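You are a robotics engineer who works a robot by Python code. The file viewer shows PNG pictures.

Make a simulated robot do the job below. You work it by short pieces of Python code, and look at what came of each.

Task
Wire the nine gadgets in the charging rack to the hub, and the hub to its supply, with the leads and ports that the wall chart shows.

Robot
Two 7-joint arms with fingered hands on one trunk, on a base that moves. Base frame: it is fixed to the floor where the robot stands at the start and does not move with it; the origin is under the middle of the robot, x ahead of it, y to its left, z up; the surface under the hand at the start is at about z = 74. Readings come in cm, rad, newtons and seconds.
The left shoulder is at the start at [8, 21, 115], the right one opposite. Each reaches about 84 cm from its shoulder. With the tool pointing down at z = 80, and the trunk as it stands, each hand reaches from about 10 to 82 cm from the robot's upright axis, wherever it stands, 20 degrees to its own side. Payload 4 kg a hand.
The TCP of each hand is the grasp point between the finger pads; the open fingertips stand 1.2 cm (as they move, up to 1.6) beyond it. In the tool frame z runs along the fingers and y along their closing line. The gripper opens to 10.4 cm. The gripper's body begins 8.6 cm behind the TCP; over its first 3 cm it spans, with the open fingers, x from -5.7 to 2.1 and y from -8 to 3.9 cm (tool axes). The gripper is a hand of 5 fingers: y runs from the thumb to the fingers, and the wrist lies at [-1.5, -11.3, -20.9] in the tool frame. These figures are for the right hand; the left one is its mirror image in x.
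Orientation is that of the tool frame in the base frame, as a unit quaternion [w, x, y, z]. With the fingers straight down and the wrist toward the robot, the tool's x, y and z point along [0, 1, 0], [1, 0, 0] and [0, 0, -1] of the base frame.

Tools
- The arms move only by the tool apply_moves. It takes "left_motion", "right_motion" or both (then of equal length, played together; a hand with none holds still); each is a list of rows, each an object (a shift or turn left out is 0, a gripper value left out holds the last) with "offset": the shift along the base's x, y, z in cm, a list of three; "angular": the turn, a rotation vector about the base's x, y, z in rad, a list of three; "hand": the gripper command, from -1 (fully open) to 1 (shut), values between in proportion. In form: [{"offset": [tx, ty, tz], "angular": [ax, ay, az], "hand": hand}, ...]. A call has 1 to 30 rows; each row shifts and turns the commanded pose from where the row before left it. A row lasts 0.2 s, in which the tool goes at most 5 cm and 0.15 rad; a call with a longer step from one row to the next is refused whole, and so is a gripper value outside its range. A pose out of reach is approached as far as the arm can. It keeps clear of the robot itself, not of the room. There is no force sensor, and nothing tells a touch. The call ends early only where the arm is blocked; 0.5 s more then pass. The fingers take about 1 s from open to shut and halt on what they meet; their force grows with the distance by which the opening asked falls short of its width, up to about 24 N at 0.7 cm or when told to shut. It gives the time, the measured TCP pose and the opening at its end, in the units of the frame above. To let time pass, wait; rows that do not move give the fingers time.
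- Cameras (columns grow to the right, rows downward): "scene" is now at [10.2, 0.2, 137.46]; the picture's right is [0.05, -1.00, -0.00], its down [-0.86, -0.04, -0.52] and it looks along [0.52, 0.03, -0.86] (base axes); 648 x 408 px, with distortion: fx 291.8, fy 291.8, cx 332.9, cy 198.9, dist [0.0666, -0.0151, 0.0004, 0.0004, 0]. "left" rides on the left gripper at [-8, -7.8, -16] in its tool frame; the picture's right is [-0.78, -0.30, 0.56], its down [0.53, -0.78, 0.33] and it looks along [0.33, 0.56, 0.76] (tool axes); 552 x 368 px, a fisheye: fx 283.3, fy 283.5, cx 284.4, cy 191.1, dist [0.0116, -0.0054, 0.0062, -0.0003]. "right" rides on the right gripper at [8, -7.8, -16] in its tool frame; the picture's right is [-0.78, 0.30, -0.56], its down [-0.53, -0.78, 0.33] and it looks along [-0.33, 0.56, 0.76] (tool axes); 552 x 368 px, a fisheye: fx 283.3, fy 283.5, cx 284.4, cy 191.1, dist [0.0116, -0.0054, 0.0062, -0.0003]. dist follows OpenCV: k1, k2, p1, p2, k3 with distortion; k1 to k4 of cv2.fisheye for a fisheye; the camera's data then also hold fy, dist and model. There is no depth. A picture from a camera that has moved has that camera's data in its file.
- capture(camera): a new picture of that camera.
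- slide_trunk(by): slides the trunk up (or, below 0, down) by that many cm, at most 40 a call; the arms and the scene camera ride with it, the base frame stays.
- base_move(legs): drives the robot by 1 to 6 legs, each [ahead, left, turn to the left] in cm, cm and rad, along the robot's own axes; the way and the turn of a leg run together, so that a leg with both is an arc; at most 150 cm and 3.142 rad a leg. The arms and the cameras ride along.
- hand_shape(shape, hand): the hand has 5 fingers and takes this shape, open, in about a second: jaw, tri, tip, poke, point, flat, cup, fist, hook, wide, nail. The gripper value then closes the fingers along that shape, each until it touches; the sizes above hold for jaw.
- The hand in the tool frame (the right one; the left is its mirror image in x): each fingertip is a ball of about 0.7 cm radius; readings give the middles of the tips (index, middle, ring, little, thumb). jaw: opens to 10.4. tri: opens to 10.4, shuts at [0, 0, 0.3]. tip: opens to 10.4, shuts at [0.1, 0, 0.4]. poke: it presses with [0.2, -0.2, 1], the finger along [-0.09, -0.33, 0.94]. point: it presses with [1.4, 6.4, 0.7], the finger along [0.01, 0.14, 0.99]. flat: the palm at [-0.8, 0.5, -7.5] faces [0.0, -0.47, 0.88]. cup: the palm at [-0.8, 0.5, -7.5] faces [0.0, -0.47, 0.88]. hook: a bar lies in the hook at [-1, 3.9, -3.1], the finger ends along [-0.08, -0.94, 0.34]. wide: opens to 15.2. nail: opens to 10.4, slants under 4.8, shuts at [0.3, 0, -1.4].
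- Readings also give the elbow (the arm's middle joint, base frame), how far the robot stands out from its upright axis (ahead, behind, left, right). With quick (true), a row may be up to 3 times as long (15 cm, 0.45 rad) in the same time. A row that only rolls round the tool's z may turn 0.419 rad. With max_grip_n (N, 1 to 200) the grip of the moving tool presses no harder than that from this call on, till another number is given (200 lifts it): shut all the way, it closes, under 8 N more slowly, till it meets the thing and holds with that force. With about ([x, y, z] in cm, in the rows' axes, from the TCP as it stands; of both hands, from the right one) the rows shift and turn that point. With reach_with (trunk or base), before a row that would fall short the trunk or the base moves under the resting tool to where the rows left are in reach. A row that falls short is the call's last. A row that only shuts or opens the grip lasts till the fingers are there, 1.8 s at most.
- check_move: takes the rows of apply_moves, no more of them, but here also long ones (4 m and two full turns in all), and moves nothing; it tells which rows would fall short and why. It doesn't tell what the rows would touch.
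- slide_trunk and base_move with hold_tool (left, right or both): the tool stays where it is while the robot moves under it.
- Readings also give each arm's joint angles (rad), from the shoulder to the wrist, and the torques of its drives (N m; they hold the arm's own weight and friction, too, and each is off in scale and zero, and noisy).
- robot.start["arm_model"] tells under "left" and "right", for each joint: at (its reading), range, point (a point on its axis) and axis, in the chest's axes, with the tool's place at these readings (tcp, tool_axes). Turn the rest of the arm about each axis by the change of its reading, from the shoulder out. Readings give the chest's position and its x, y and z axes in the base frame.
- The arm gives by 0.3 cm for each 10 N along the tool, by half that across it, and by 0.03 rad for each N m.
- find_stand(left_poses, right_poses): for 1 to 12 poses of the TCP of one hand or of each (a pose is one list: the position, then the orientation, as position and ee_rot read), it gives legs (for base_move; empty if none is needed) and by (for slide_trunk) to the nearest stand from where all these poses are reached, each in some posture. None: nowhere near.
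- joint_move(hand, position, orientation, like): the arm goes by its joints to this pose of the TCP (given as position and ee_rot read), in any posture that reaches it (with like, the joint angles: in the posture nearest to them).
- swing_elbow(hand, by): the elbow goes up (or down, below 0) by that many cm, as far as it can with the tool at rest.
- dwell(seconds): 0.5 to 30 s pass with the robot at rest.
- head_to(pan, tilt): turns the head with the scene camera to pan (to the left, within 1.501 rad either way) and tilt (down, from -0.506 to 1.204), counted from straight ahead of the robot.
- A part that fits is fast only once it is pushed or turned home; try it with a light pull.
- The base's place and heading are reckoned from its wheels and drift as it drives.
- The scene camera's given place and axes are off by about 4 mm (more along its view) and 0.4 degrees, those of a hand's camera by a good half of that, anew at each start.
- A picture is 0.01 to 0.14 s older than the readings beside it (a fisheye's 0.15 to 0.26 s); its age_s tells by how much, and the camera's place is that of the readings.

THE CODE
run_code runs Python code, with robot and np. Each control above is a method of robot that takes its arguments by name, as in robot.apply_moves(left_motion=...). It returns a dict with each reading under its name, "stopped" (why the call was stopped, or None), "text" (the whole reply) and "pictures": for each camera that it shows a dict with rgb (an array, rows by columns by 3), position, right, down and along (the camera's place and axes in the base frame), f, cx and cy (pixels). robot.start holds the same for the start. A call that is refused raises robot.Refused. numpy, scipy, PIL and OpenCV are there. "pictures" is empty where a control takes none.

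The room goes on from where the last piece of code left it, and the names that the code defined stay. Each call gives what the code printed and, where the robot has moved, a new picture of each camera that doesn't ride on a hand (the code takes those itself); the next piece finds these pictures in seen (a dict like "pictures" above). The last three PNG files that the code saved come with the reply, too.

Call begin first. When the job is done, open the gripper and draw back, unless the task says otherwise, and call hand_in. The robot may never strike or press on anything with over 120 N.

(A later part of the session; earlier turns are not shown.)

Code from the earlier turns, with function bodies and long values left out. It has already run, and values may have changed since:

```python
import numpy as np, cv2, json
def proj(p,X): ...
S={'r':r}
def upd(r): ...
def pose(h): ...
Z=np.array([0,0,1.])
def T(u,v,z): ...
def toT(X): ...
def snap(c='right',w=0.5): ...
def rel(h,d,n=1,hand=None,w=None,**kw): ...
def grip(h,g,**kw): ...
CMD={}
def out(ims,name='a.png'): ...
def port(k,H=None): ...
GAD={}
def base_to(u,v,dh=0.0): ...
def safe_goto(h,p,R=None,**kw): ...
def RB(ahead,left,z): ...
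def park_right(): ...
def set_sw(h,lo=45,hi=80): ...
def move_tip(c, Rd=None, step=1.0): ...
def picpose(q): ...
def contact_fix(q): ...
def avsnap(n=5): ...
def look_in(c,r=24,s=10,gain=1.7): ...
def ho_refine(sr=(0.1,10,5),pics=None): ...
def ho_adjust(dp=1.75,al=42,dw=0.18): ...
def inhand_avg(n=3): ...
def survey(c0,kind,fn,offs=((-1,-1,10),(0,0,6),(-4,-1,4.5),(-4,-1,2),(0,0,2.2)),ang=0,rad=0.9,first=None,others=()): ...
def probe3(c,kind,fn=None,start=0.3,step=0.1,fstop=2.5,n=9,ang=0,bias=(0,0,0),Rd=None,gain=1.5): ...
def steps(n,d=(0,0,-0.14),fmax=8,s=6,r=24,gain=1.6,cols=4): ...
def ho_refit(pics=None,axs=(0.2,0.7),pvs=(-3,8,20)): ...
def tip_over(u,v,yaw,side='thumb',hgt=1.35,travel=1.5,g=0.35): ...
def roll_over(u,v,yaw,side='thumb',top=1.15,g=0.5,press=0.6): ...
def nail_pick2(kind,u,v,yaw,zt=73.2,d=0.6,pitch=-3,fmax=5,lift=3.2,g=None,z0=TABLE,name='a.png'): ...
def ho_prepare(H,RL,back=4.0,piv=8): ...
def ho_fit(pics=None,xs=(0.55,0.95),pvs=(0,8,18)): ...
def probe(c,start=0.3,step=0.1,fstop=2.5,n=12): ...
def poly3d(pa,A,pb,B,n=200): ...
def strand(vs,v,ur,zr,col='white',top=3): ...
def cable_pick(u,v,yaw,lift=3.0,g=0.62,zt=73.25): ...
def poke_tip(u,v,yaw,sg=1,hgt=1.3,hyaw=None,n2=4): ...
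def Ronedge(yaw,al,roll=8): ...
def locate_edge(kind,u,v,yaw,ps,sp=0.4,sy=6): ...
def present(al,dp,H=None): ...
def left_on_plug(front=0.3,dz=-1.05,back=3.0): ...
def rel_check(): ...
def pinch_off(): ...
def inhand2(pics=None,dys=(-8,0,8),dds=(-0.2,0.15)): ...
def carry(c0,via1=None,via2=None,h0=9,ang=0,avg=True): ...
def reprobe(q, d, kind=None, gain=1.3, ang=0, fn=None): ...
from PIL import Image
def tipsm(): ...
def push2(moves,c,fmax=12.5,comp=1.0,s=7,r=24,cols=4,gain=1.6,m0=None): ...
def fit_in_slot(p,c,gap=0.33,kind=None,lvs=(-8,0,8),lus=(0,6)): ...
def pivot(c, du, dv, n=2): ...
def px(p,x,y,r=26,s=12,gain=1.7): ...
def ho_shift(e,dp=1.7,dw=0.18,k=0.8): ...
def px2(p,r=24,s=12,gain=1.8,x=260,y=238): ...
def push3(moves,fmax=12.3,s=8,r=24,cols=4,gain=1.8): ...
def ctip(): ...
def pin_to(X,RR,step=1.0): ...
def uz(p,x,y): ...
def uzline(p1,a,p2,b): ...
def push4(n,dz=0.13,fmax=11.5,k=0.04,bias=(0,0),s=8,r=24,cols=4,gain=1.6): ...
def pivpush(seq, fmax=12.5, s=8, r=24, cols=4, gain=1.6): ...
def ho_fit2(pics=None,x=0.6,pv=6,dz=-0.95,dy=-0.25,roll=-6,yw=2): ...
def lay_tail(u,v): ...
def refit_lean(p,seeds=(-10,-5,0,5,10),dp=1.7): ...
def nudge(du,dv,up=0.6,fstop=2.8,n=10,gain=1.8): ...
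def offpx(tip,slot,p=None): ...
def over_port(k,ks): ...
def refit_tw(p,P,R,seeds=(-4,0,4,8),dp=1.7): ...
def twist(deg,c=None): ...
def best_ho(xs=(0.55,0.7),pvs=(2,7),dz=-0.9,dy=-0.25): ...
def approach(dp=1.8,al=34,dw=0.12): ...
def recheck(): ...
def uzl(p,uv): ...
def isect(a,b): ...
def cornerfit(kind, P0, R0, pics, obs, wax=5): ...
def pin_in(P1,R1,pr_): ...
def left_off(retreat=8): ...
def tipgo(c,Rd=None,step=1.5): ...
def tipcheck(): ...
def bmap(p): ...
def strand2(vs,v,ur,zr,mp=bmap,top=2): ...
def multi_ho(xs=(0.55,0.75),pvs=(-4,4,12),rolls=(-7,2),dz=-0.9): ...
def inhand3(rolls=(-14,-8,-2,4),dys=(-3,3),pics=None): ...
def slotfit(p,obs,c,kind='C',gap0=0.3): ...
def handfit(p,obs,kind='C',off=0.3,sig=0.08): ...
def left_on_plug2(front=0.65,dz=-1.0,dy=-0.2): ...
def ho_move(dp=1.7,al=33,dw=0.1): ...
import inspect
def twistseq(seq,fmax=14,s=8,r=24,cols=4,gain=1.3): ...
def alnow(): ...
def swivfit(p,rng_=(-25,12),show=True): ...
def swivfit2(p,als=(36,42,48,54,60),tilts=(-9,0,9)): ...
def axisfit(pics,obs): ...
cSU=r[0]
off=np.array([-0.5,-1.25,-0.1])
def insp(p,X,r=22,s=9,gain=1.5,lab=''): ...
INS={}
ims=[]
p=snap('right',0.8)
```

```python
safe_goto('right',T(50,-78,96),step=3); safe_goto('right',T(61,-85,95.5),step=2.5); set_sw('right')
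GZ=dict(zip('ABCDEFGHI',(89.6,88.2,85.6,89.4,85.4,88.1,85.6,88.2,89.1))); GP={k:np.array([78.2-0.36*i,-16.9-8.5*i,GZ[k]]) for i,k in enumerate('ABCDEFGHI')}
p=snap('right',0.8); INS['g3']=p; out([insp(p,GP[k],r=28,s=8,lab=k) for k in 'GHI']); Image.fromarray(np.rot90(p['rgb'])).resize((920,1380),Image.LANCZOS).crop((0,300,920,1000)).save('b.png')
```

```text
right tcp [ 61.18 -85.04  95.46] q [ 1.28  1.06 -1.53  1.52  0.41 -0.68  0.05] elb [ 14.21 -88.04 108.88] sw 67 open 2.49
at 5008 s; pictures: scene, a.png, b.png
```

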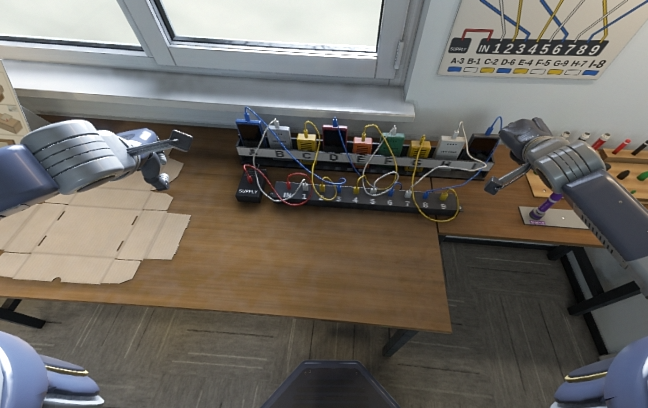

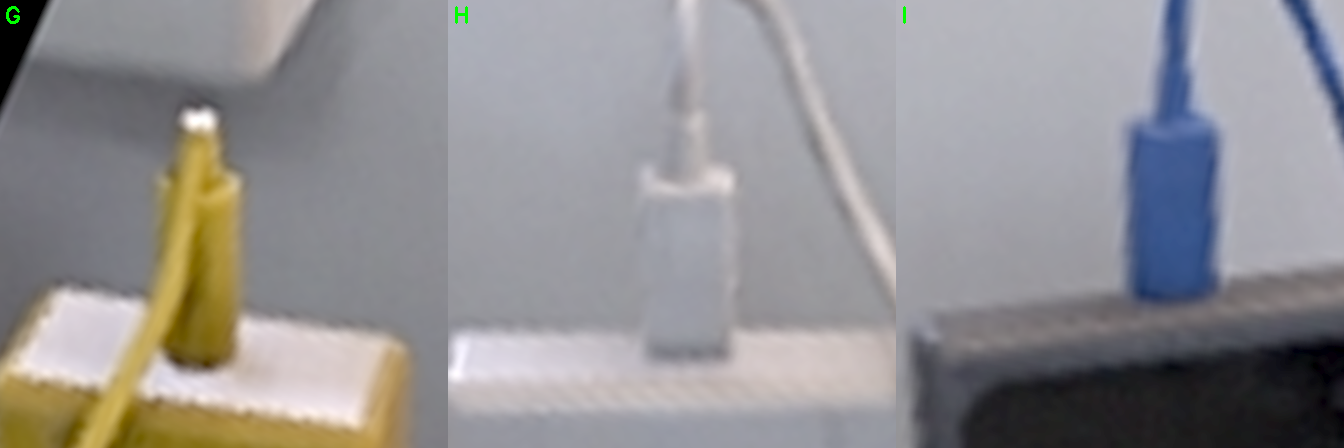

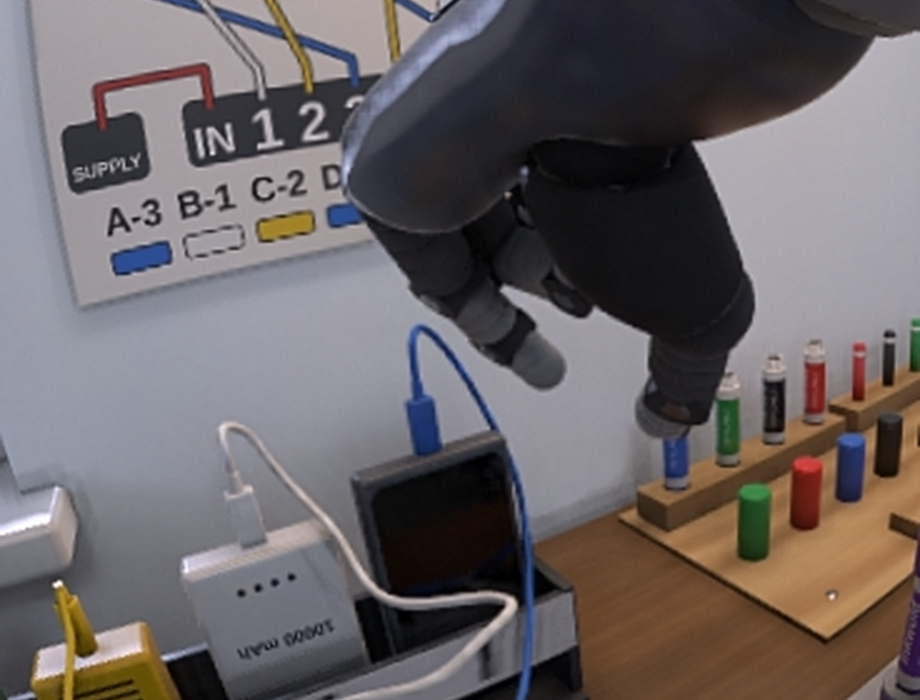

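```python
rel('right',(-1,0,1.5),2); ims=[]; big=[]
for bv,ks in [(-17,'DEF'),(8,'ABC')]:
    base_to(1,bv); p=snap('right',0.8); INS[ks]=p; print(toT(CMD['right'][0])); ims.append([insp(p,GP[k],r=28,s=8,lab=k) for k in ks])
    big.append(np.array(Image.fromarray(np.rot90(p['rgb'])).resize((736,1104),Image.LANCZOS).crop((0,300,736,1050))))
out(ims); out(big,'b.png')
```

```text
base (array([  1.18, -17.01]), np.float64(-0.012862327915529354))
[ 60.13 -60.91  96.97]
base (array([0.62, 7.34]), np.float64(-0.0028623279155293724))
[ 60.21 -36.14  97.05]
at 5015 s; pictures: scene, a.png, b.png
```

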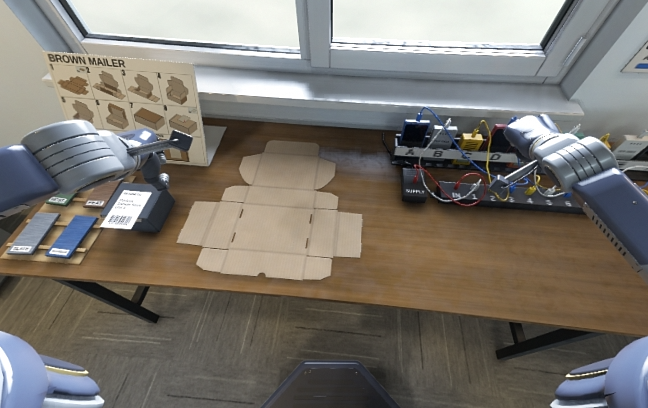

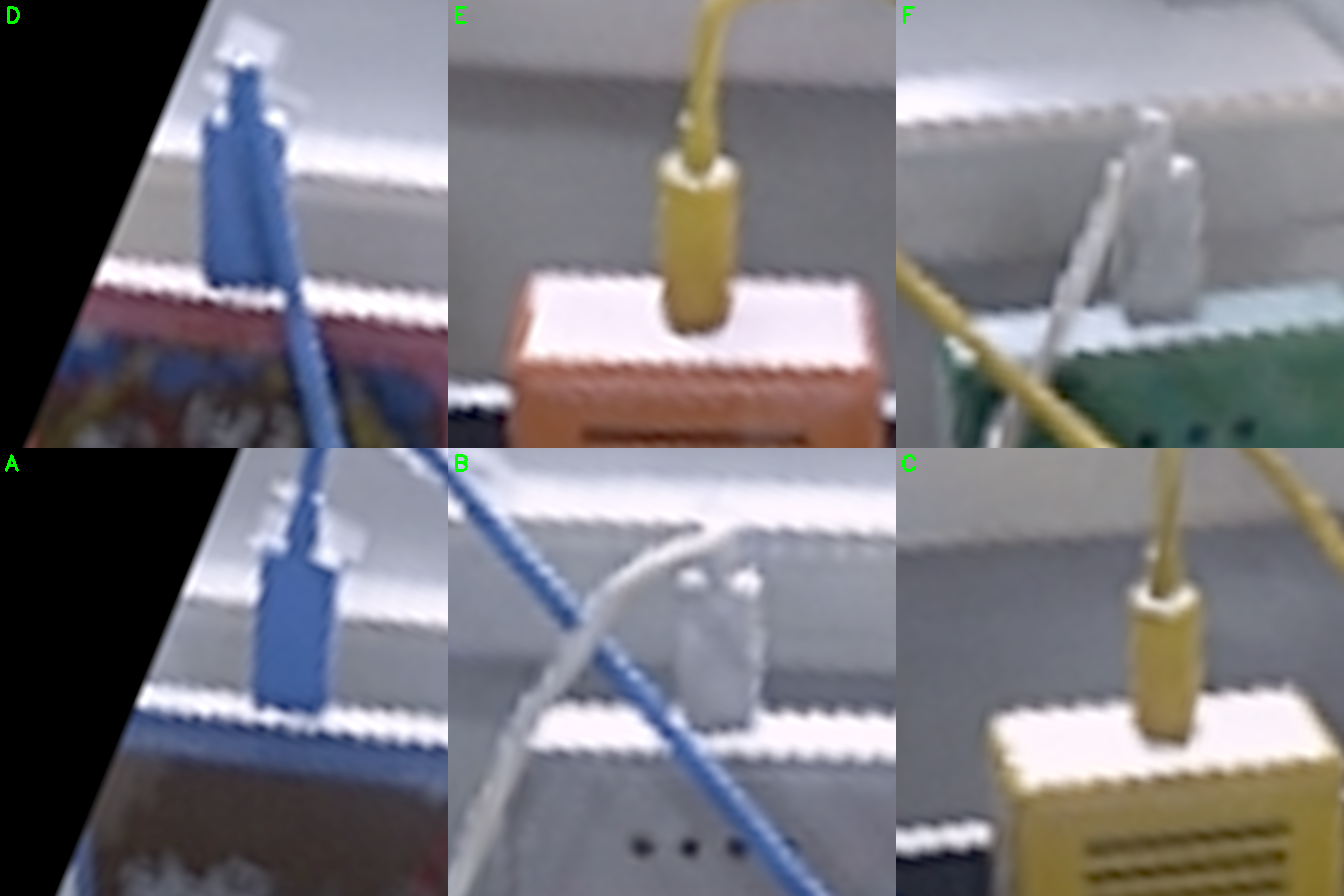

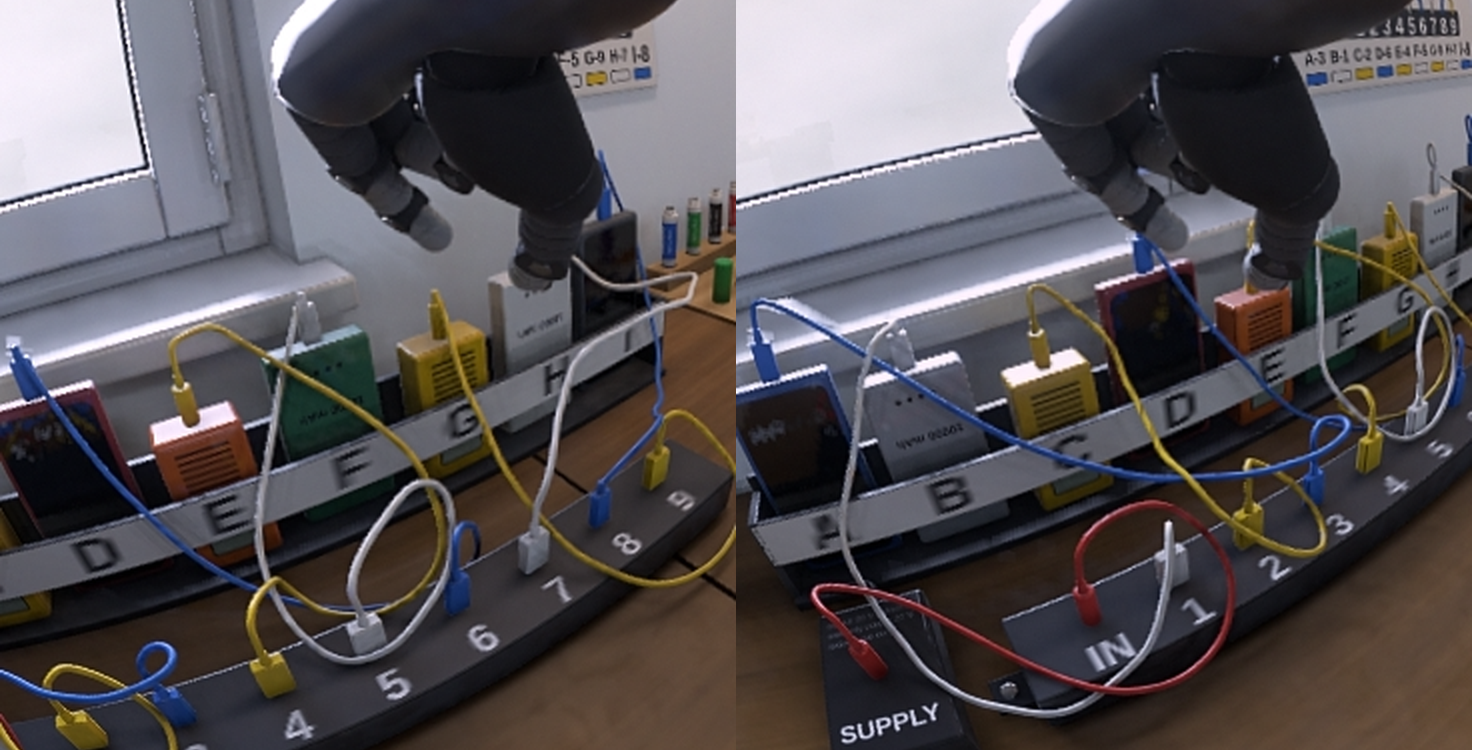

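```python
safe_goto('right',RB(46,-32,104),step=3); park_right(); grip('right',-1,max_grip_n=200); grip('left',-1,max_grip_n=200)
base_to(-6,-30); safe_goto('right',RB(40,-38,104),step=3); safe_goto('left',RB(40,38,104),step=3)
upd(robot.head_to(pan=-0.62,tilt=0.3)); a=snap('scene'); upd(robot.head_to(pan=-0.2,tilt=0.8)); upd(robot.dwell(seconds=3)); b=snap('scene')
Image.fromarray(a['rgb']).resize((1296,816),Image.LANCZOS).save('a.png'); u,v=proj(b,T(70,-50,82))[0]; Image.fromarray(b['rgb']).crop((int(u-150),int(v-70),int(u+150),int(v+70))).resize((1500,700),Image.LANCZOS).save('b.png')
print(S['r']['left_opening'],S['r']['right_opening'],toT(pose('left')[0]),toT(pose('right')[0]))
```

```text
base (array([ -5.51, -30.77]), np.float64(-0.006862327915529348))
9.64 9.01 [ 34.73   6.6  103.99] [ 34.1  -69.19 104.16]
at 5043 s; pictures: scene, a.png, b.png
```

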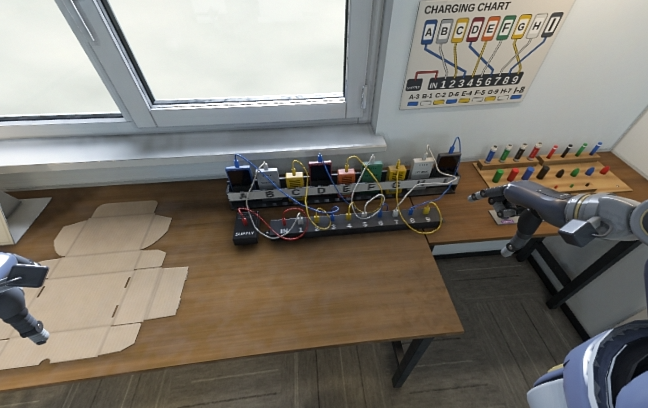

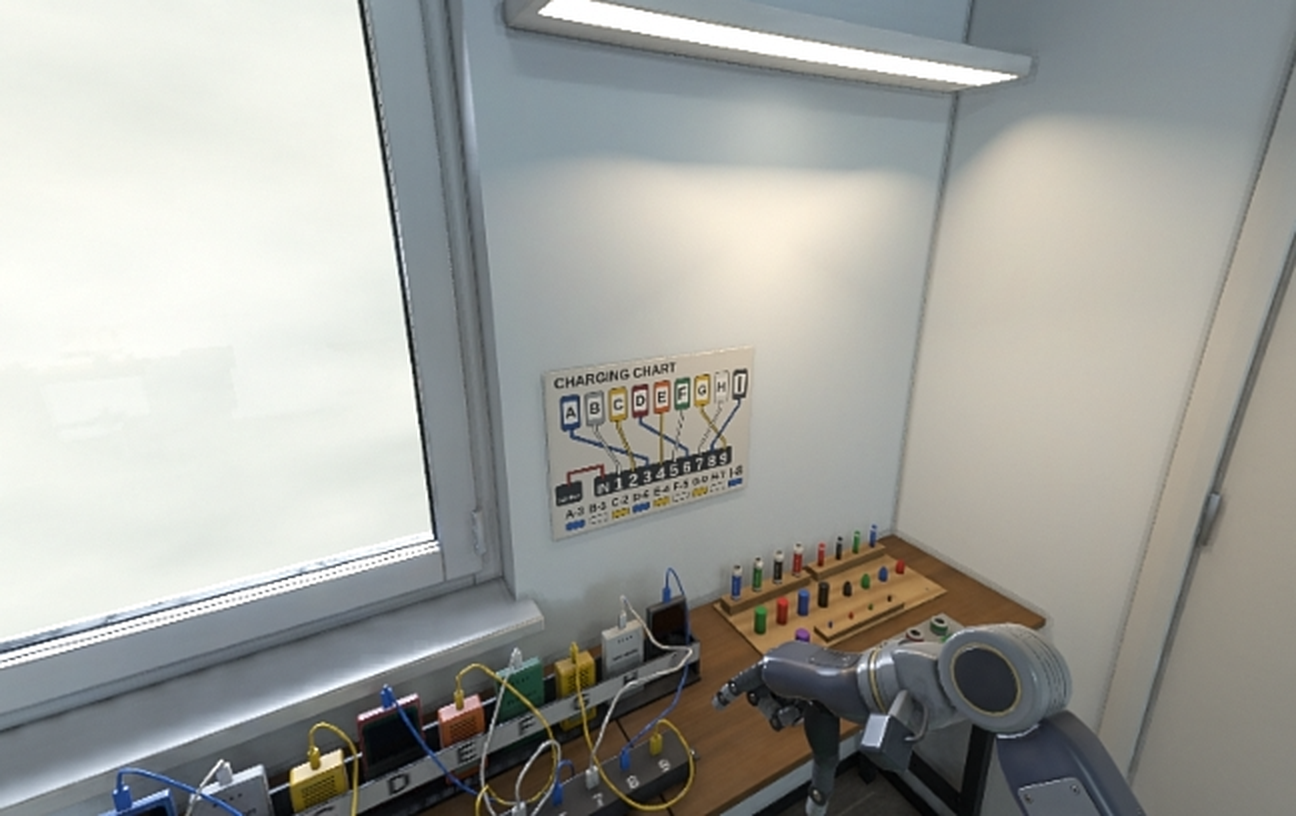

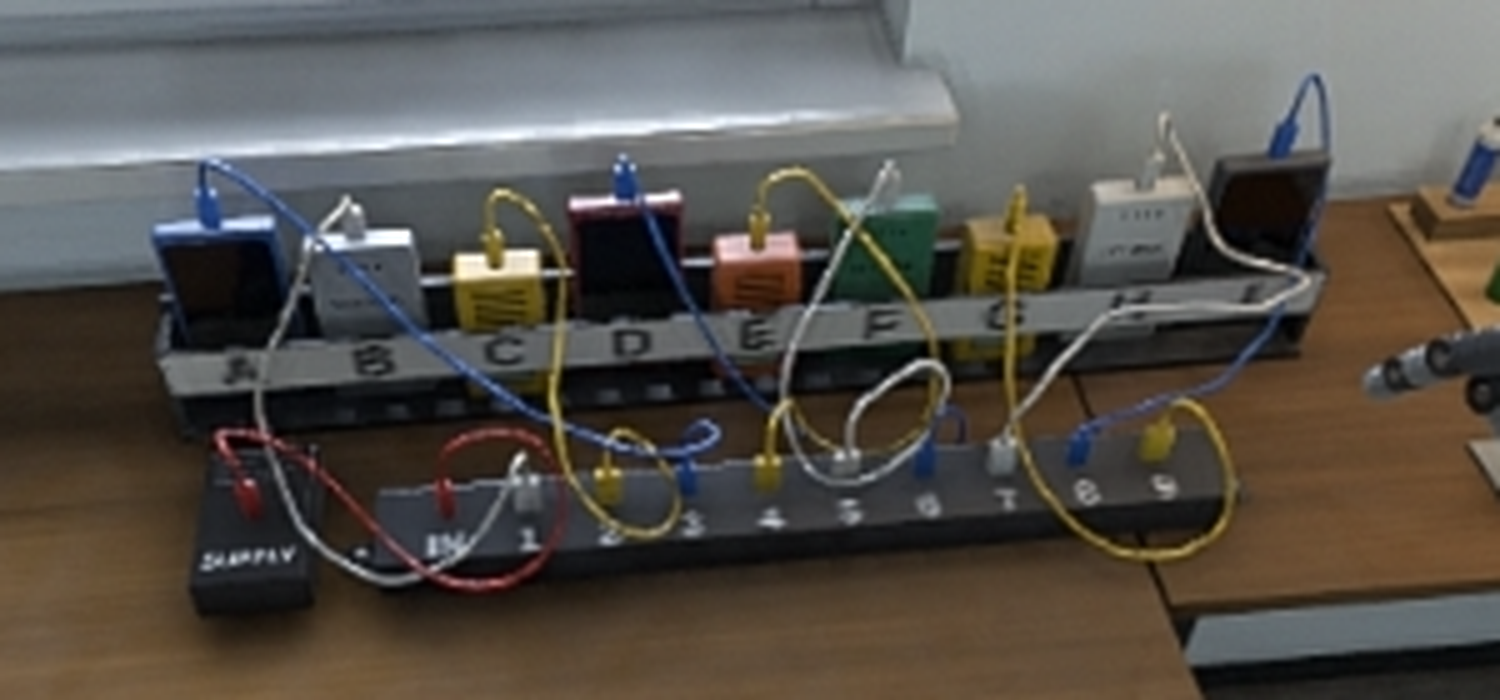

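Request:
hand_in()

```text
Handed in.
```

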